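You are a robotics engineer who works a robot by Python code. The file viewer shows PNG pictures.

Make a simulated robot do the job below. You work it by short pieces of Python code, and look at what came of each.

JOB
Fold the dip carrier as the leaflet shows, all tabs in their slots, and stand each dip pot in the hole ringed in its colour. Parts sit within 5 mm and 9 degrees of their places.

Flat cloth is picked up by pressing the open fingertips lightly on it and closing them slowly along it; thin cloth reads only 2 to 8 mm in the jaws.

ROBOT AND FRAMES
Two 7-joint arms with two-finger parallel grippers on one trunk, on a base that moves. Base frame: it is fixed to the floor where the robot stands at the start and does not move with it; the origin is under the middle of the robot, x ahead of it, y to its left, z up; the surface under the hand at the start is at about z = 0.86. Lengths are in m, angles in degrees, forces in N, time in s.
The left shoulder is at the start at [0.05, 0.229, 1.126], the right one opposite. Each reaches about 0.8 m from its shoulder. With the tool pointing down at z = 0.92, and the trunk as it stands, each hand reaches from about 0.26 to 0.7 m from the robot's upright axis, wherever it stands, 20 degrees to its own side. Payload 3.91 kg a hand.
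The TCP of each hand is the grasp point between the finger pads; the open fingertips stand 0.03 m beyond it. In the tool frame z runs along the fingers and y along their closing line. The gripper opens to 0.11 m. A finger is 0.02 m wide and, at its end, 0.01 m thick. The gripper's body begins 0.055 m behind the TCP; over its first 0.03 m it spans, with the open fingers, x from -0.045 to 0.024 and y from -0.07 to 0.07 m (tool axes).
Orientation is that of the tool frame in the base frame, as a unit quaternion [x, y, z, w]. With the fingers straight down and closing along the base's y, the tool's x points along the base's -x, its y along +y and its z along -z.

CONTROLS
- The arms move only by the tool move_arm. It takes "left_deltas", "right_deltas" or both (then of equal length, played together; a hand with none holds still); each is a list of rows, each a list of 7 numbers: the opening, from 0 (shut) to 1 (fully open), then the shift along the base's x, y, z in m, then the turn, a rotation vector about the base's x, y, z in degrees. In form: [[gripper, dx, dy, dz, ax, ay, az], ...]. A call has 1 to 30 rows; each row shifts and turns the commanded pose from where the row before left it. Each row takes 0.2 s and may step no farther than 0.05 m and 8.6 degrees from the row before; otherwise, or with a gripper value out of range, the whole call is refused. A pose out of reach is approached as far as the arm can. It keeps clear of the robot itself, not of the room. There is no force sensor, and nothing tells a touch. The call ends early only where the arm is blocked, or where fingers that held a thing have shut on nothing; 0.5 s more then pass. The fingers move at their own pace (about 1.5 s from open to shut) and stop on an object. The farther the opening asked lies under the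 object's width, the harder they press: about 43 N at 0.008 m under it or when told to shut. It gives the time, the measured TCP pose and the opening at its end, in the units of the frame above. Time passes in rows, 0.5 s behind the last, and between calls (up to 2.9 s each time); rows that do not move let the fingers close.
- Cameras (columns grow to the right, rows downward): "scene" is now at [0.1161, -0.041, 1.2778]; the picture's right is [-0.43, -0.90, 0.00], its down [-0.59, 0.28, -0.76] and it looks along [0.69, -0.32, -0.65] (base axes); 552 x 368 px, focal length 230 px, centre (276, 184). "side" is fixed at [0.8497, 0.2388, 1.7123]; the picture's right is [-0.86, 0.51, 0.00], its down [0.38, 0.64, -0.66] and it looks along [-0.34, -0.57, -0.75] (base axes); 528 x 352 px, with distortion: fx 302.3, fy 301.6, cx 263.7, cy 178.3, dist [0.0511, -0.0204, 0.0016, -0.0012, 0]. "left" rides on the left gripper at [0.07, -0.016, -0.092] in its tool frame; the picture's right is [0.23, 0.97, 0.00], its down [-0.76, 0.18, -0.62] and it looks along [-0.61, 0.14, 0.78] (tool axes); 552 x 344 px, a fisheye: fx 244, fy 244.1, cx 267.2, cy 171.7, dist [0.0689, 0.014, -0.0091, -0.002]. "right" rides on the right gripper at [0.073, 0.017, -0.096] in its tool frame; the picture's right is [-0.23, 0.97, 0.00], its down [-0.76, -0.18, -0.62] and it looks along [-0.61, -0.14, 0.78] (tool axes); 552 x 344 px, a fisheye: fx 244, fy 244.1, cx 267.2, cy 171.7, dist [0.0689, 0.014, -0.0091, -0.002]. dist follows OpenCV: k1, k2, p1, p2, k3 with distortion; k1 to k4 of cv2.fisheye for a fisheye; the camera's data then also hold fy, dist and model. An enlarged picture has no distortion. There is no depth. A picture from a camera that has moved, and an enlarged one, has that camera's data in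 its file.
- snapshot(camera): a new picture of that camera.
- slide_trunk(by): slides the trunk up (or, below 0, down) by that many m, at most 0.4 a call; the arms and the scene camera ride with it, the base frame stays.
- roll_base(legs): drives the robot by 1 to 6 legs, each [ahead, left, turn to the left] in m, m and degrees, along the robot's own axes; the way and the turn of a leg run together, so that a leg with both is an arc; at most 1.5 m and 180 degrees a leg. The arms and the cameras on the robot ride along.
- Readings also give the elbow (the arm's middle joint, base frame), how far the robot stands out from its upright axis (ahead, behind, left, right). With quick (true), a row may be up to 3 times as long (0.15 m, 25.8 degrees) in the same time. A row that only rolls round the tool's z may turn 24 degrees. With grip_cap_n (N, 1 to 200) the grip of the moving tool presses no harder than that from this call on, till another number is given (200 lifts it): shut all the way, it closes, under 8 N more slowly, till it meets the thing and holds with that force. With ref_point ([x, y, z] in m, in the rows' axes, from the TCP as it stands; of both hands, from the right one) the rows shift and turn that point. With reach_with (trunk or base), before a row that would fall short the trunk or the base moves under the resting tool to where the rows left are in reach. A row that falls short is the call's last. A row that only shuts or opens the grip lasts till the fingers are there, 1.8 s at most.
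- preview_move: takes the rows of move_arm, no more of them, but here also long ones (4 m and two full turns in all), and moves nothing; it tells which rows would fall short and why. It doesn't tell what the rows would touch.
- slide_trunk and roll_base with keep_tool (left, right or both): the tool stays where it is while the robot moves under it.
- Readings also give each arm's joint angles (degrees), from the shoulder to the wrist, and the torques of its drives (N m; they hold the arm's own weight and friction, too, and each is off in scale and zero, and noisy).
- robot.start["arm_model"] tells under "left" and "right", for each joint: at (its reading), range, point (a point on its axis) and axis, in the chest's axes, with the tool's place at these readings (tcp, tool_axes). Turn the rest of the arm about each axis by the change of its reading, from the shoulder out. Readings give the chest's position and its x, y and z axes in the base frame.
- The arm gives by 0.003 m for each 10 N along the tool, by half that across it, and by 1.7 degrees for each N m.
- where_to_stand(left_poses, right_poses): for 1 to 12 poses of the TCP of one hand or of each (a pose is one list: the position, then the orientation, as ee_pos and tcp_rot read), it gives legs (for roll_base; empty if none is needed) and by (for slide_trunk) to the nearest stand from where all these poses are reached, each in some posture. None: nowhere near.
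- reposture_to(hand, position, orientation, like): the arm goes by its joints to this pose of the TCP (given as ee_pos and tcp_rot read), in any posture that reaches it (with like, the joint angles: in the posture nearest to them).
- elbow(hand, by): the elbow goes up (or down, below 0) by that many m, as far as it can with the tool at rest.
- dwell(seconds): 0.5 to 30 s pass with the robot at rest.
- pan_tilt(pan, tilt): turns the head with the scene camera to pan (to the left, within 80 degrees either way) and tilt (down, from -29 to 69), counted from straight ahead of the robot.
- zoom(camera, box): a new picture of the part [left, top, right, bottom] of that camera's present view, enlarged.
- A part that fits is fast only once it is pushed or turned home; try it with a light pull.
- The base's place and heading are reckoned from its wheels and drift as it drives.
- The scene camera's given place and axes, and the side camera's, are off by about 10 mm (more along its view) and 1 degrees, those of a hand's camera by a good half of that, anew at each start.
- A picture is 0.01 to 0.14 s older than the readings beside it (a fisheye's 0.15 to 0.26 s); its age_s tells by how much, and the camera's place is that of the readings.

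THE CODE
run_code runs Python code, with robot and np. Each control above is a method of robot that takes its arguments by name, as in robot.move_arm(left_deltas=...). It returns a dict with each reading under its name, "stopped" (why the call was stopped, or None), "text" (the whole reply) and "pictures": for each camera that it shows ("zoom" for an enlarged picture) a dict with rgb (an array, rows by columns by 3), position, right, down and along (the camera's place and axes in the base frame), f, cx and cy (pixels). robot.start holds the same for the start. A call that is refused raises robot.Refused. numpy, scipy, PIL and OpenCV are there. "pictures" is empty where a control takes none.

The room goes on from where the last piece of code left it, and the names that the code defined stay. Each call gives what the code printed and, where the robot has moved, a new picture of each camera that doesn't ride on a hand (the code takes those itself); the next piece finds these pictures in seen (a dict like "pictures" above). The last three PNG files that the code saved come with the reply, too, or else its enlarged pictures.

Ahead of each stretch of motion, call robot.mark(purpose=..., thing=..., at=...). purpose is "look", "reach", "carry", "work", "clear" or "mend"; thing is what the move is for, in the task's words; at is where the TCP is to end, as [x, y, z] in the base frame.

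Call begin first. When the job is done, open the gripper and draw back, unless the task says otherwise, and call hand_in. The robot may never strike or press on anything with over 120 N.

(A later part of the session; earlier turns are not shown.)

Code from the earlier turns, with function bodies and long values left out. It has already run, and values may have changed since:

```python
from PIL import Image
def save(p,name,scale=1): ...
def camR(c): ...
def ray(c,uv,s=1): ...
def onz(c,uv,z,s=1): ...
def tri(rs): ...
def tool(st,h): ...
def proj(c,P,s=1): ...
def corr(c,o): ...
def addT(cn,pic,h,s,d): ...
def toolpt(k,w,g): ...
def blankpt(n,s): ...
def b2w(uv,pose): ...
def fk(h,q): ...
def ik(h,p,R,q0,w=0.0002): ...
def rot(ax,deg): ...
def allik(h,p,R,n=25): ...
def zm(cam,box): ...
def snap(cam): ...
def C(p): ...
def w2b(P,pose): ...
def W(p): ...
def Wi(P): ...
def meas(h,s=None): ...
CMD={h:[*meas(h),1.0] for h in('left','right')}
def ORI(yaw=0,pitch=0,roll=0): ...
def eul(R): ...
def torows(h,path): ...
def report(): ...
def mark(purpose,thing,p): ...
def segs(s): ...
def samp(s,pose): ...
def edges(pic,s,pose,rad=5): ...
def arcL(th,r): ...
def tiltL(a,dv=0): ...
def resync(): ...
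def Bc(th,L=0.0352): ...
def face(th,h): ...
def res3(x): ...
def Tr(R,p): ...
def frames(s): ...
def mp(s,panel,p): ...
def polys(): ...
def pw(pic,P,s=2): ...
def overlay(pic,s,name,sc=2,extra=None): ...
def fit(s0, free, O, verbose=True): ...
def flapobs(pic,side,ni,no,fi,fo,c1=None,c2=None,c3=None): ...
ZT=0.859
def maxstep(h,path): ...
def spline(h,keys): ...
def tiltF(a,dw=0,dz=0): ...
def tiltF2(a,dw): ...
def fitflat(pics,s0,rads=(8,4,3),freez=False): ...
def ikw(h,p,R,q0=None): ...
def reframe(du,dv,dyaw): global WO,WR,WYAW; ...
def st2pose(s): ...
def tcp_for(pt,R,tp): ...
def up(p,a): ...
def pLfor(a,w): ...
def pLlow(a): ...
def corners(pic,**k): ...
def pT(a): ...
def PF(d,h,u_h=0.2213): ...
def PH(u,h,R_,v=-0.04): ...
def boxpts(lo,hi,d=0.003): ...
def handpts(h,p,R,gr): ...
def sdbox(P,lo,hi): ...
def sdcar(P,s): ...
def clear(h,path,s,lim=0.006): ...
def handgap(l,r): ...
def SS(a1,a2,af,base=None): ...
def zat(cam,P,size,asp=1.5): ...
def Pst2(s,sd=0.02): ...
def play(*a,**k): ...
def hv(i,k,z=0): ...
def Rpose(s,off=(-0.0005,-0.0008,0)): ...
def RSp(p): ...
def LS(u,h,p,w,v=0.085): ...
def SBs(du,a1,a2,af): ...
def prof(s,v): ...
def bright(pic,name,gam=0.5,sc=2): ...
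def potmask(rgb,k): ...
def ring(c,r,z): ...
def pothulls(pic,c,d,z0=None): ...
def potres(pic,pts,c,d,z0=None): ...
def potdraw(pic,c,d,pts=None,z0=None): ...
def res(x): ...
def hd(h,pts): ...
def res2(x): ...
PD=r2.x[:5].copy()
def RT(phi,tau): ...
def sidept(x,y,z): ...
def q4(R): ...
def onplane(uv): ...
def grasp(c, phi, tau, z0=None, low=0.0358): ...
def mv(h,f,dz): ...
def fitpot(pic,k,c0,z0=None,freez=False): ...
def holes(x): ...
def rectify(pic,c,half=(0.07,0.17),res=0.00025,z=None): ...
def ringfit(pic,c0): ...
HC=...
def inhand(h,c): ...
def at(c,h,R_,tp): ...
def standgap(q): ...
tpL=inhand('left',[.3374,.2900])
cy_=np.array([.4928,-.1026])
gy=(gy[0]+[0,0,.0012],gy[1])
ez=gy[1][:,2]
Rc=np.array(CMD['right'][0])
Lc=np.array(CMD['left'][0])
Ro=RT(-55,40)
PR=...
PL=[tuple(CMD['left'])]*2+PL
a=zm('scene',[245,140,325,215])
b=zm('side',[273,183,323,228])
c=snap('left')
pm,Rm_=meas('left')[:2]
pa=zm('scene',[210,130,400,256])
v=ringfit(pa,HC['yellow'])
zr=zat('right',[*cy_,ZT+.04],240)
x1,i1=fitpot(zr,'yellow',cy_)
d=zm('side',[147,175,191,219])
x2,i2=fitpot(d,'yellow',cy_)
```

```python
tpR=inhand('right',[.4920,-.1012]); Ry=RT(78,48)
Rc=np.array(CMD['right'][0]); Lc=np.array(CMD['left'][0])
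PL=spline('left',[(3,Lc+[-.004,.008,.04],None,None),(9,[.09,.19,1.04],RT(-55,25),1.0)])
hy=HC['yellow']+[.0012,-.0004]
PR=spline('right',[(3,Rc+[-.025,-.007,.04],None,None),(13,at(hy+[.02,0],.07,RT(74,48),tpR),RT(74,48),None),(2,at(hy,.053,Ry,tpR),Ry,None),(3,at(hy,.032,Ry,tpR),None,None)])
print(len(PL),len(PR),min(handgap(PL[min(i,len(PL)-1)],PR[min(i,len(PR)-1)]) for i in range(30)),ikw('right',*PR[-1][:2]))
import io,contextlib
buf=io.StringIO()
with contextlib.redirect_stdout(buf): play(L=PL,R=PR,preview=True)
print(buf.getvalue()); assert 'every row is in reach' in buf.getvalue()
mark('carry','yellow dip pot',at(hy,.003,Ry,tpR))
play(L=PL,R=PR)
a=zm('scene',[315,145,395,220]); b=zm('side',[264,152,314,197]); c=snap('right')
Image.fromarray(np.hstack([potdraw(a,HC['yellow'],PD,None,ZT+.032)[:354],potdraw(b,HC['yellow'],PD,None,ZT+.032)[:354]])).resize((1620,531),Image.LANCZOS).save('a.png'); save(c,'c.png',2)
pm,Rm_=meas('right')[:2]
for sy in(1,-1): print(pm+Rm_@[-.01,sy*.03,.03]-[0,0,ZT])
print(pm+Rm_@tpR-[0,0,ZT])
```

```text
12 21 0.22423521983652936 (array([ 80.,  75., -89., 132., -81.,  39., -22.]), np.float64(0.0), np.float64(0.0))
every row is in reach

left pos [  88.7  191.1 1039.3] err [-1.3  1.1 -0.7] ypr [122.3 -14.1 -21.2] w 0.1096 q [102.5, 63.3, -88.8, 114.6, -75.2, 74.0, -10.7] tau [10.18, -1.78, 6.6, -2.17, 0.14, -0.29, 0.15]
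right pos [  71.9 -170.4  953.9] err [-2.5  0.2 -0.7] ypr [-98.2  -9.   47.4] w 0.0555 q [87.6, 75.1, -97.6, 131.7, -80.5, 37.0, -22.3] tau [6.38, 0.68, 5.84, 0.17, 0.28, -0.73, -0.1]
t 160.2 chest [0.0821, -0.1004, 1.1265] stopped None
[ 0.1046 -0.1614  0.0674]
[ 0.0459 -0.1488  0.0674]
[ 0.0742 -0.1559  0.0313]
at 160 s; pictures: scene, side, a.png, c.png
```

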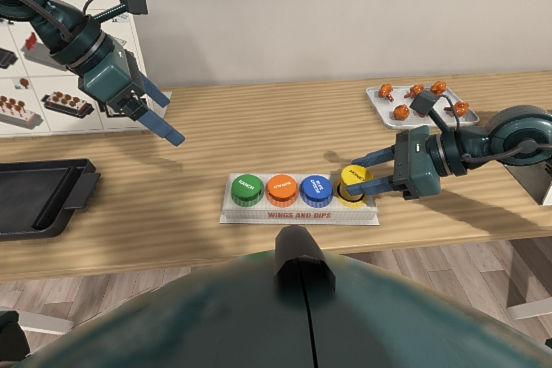

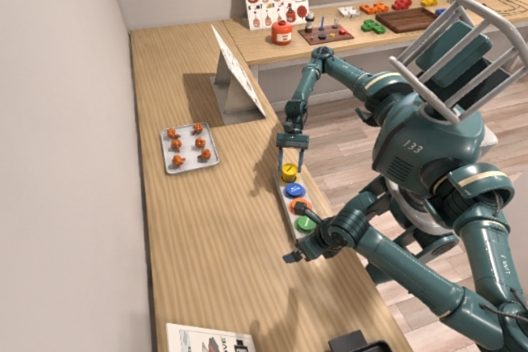

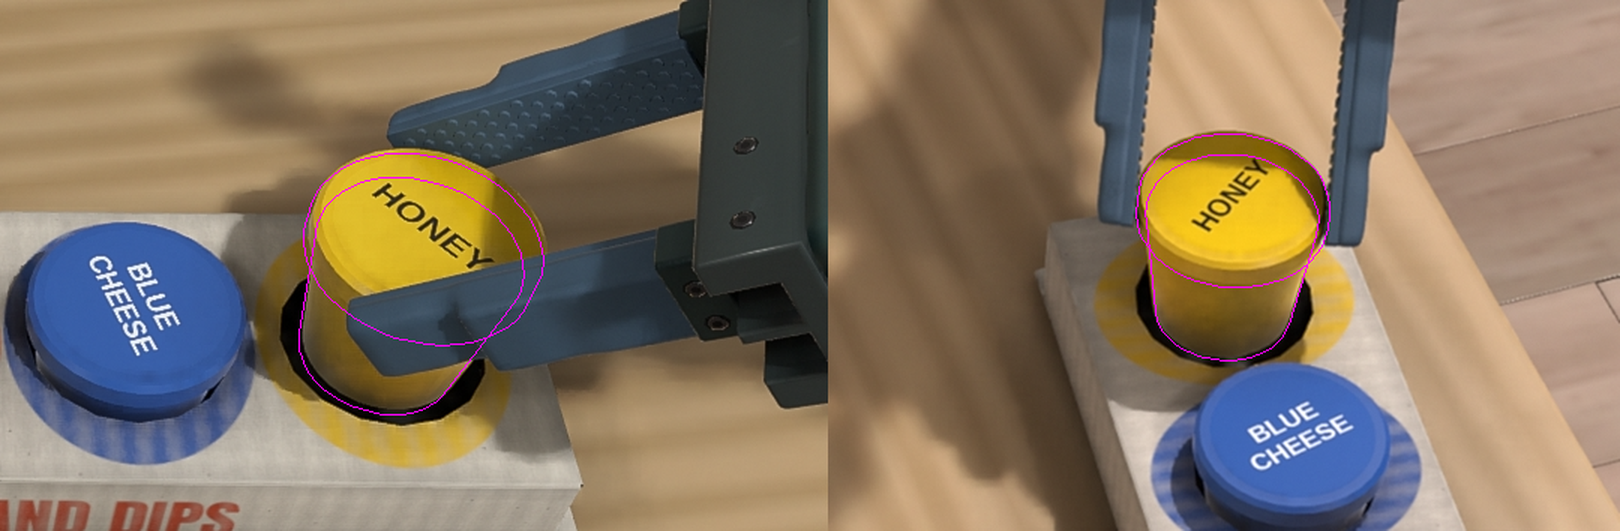

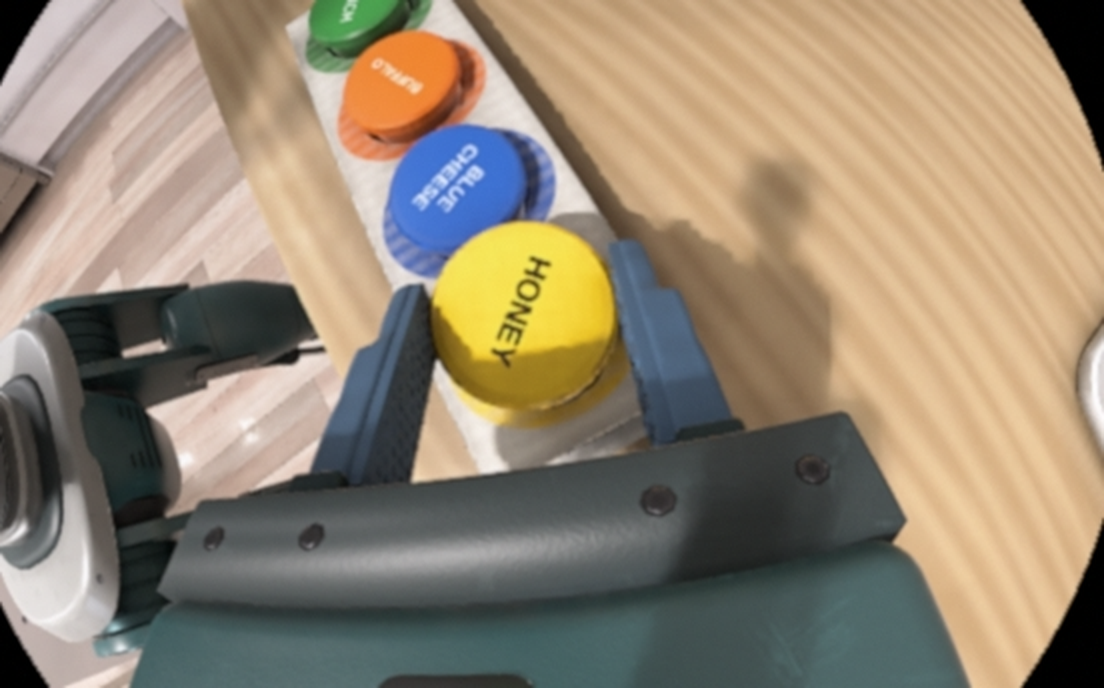

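```python
play(R=spline('right',[(4,at(hy,.0032,Ry,tpR),None,None)]))
pm,Rm_=meas('right')[:2]
for sy in(1,-1): print(pm+Rm_@[-.01,sy*.03,.03]-[0,0,ZT])
Rc=np.array(CMD['right'][0]); Rend=np.array([.10,-.29,1.03])
mark('clear','yellow dip pot',Rend)
play(R=spline('right',[(1,None,None,.076/.11)]),quiet=True)
play(R=spline('right',[(3,Rc+[-.003,-.014,.035],None,None),(7,Rend,RT(78,32),1.0)]))
pa=zm('scene',[210,130,400,256]); save(pa,'a.png',2)
pb=zm('side',[245,165,365,250]); save(pb,'b.png',2)
pr=zat('right',[.078,-.19,ZT+.02],150); save(pr,'c.png',2)
```

```text
left pos [  88.6  191.2 1039.3] err [-1.4  1.2 -0.7] ypr [122.3 -14.3 -21.2] w 0.1096 q [102.5, 63.4, -88.8, 114.6, -75.2, 74.0, -10.7] tau [10.22, -1.65, 6.63, -2.09, 0.13, -0.3, 0.15]
right pos [  74.8 -170.7  925.6] err [ 0.3 -0.2 -0.2] ypr [-98.2  -9.   47.4] w 0.0555 q [83.7, 74.2, -99.5, 130.2, -83.6, 33.3, -24.0] tau [6.34, 0.35, 5.73, 0.79, 0.17, -0.73, -0.02]
t 161.3 chest [0.082, -0.1004, 1.1265] stopped None
[ 0.1074 -0.1618  0.0391]
[ 0.0487 -0.1491  0.0391]
left pos [  88.7  191.2 1039.1] err [-1.3  1.2 -0.9] ypr [122.3 -14.3 -21.2] w 0.1096 q [102.5, 63.4, -88.8, 114.6, -75.2, 74.0, -10.7] tau [10.32, -2.0, 6.57, -2.12, 0.15, -0.29, 0.14]
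right pos [ 100.6 -289.5 1030.6] err [0.6 0.5 0.6] ypr [-100.4   -6.4   31.5] w 0.1094 q [96.7, 83.2, -84.4, 120.3, -65.7, 73.1, -33.6] tau [5.8, -0.7, 6.22, -0.84, 0.39, -0.31, -0.1]
t 164.5 chest [0.0822, -0.1004, 1.1265] stopped None
at 164 s; pictures: scene, side, a.png, b.png, c.png
```

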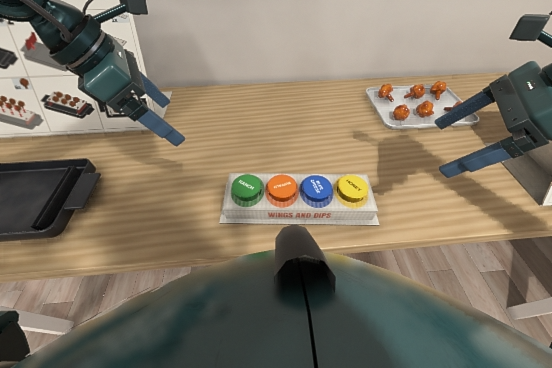

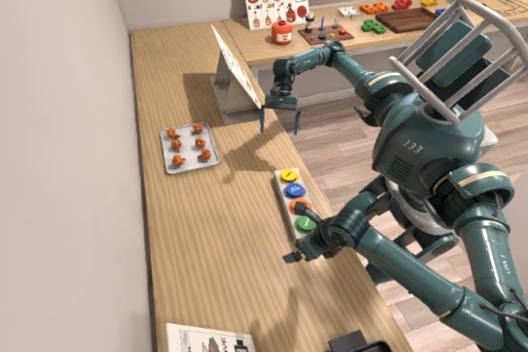

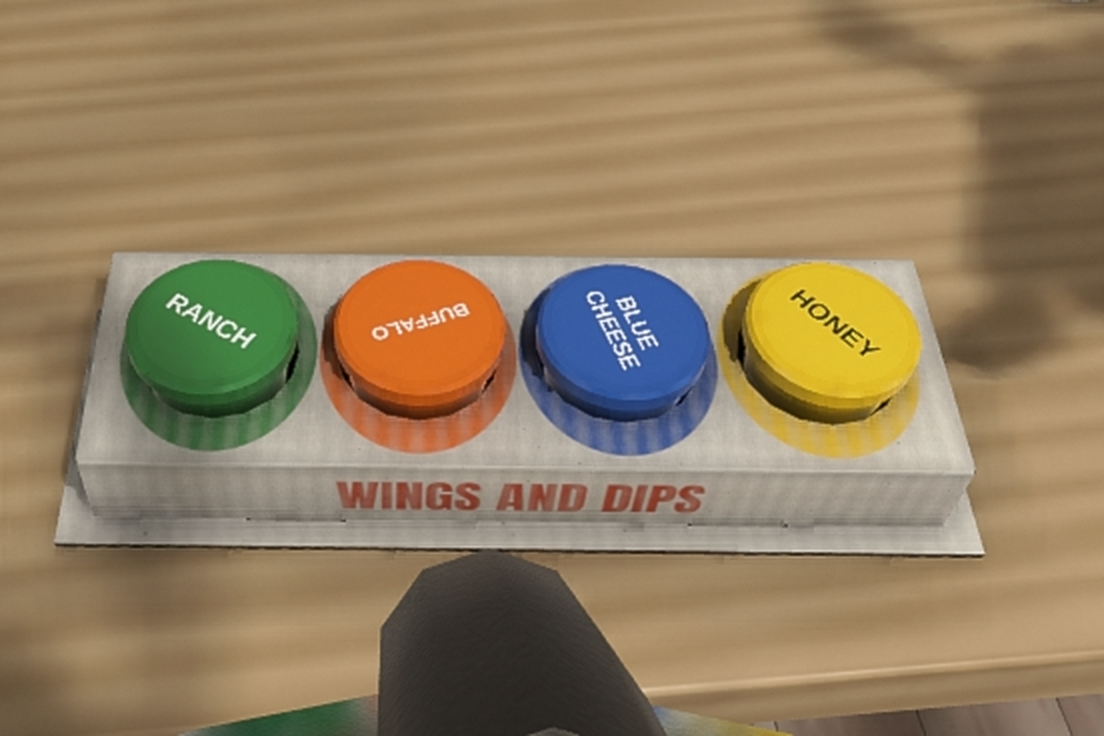

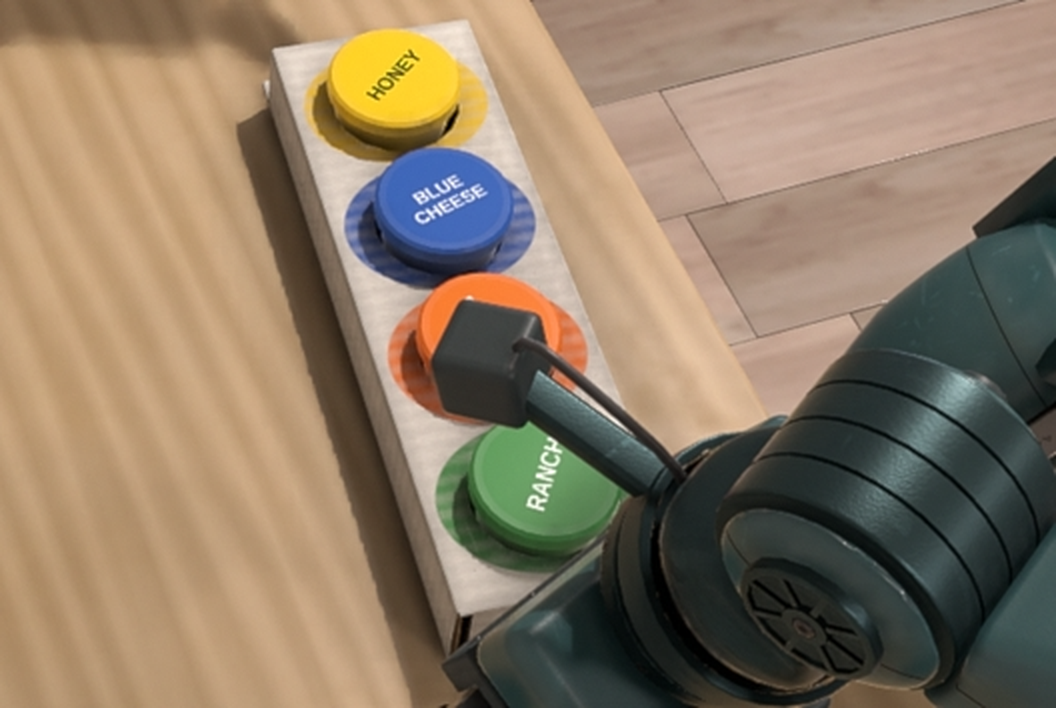

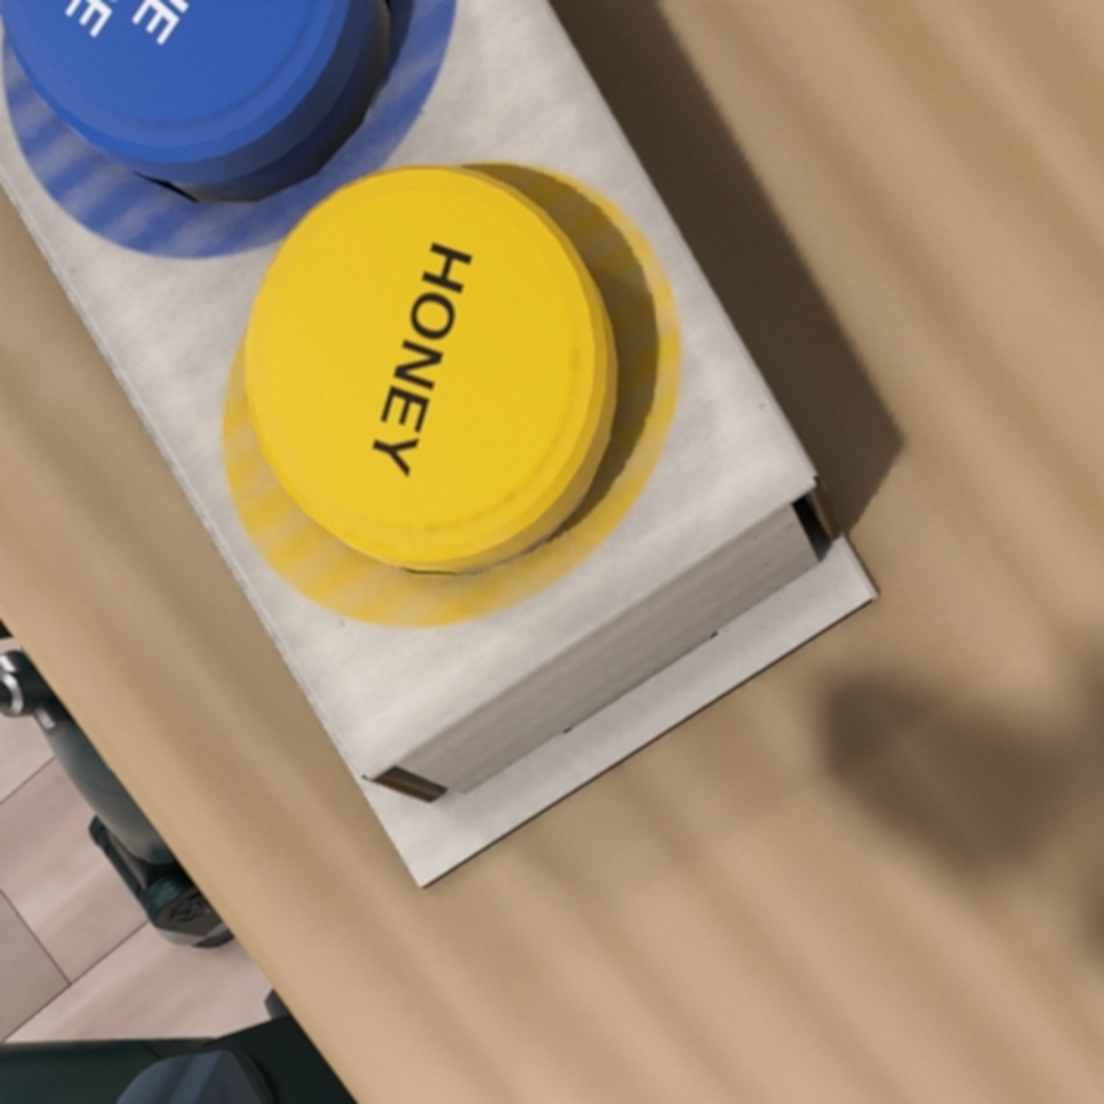

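```python
im=dict(pa)
for k in HC: im['rgb']=potdraw(im,HC[k],[PD[0],PD[1],PD[2],.0001,.00011],None,ZT+.003)
lid={'green':(212,321),'orange':(420,322),'blue':(621,328),'yellow':(834,324)}
for k,uv in lid.items(): print(k,((Wi(onz(C(pa),uv,ZT+.003+PD[0],2))[:2]-HC[k])*1000).round(1))
pl=zat('left',[.045,.085,ZT+.02],130); ft=zm('scene',[240,195,360,240])
top=Image.fromarray(im['rgb']).resize((828,552),Image.LANCZOS)
Image.fromarray(np.hstack([np.array(top),pl['rgb']])).save('a.png'); save(ft,'b.png',2)
Image.fromarray(np.hstack([robot.start['pictures']['side']['rgb'],snap('side')['rgb']])).resize((1584,528),Image.LANCZOS).save('c.png')
```

```text
green [1.1 1. ]
orange [ 1.7 -0.3]
blue [-0.2  1.1]
yellow [ 3. -2.]
at 164 s; pictures: a.png, b.png, c.png
```

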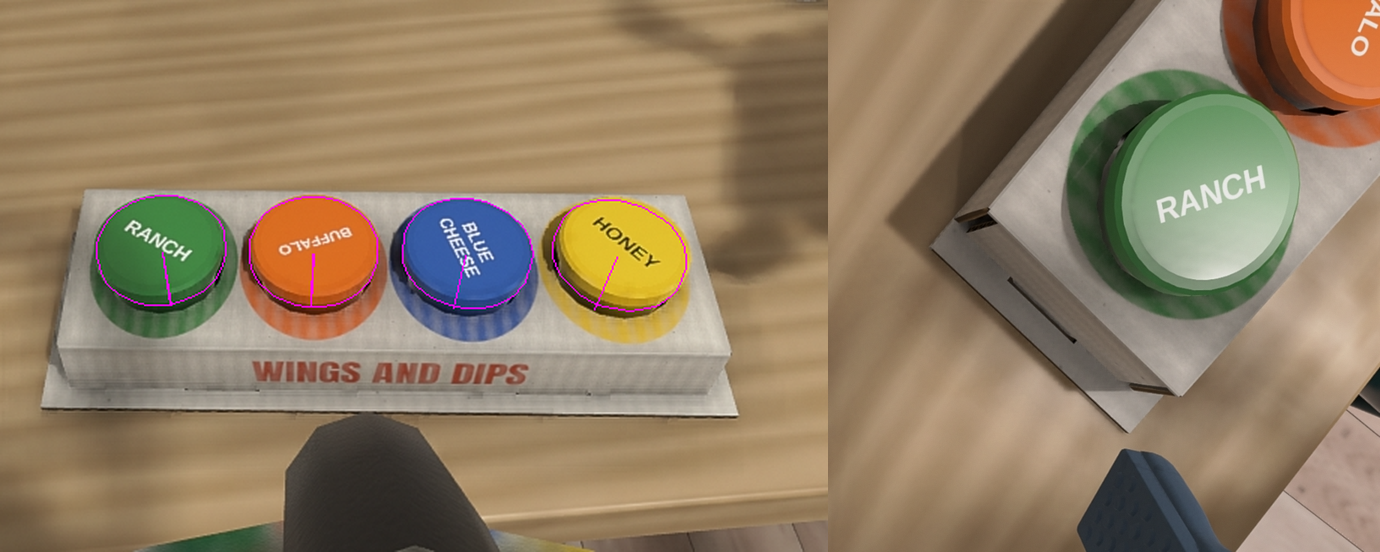

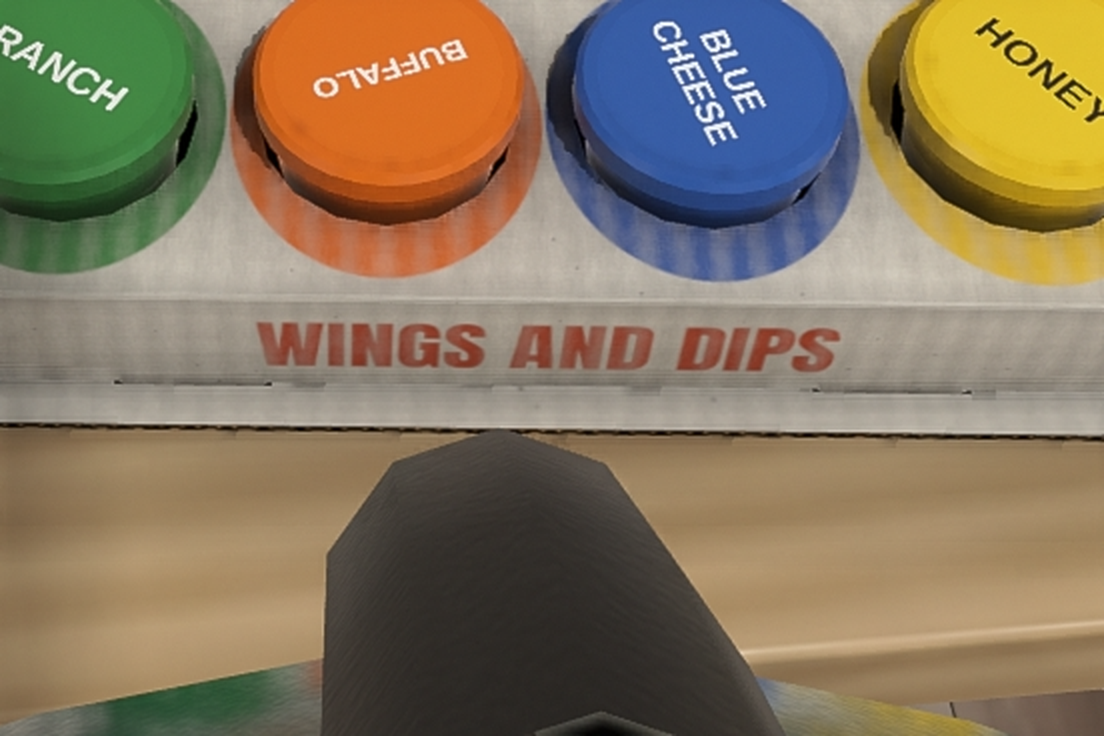

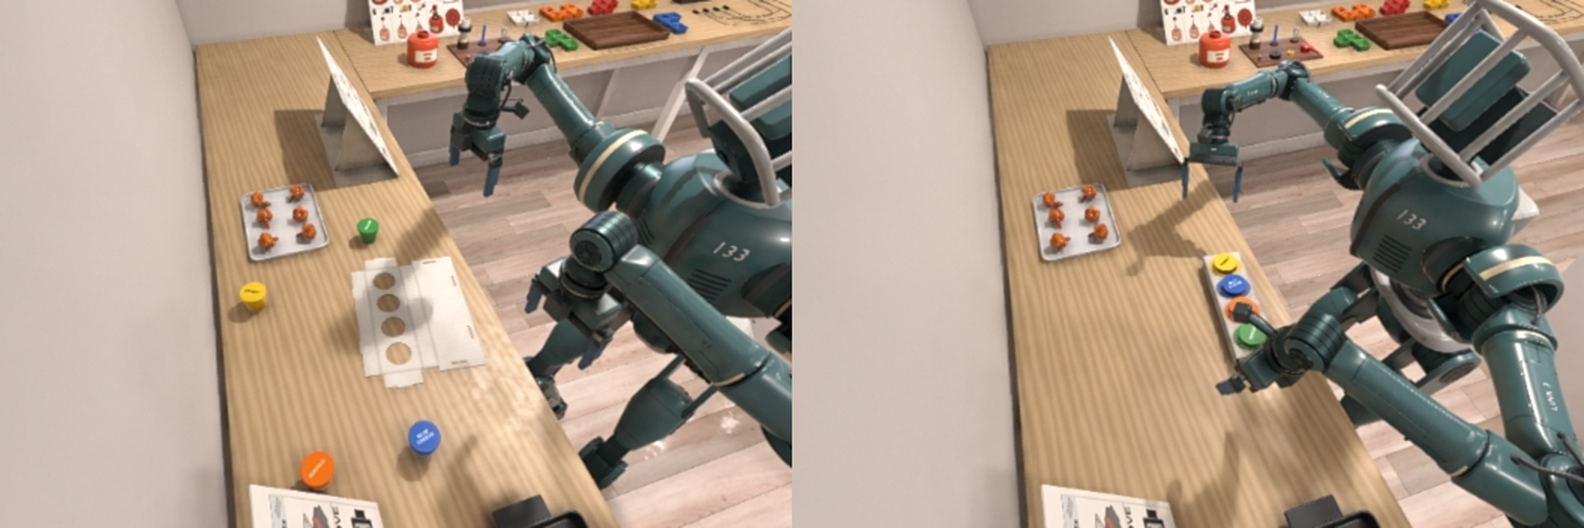

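```python
dd=[PD[0],PD[1],PD[2],.0001,.00011]
a=zm('scene',[328,168,378,212]); b=zm('side',[272,158,306,194]); c=zat('right',[*HC['yellow'],ZT+.045],100)
Image.fromarray(np.hstack([potdraw(a,HC['yellow'],dd,None,ZT+.003)[:354],potdraw(b,HC['yellow'],dd,None,ZT+.003)[:354],potdraw(c,HC['yellow'],dd,None,ZT+.003)[100:454]])).save('a.png')
P=Wi(tri([(C(q)['position'],ray(C(q),uv,2)) for q,uv in((pa,(834,324)),(pb,(393,75)),(pr,(422,359)))]))
print('yellow lid centre minus ideal, mm',((P-[*HC['yellow'],ZT+.003+PD[0]])*1000).round(1))
P=Wi(tri([(C(q)['position'],ray(C(q),uv,2)) for q,uv in((pa,(621,328)),(pb,(444,197)))]))
print('blue',((P-[*HC['blue'],ZT+.003+PD[0]])*1000).round(1))
```

```text
yellow lid centre minus ideal, mm [ 0.7 -1.5  1.8]
blue [-0.9  0.9  1.3]
at 164 s; pictures: a.png
```

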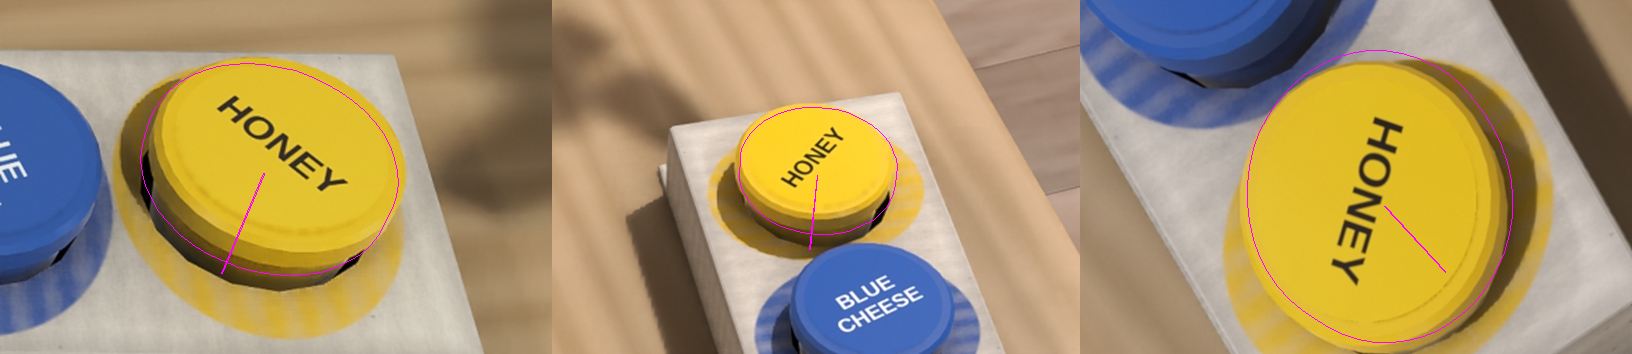

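Request:
hand_in()

```text
Handed in.
```

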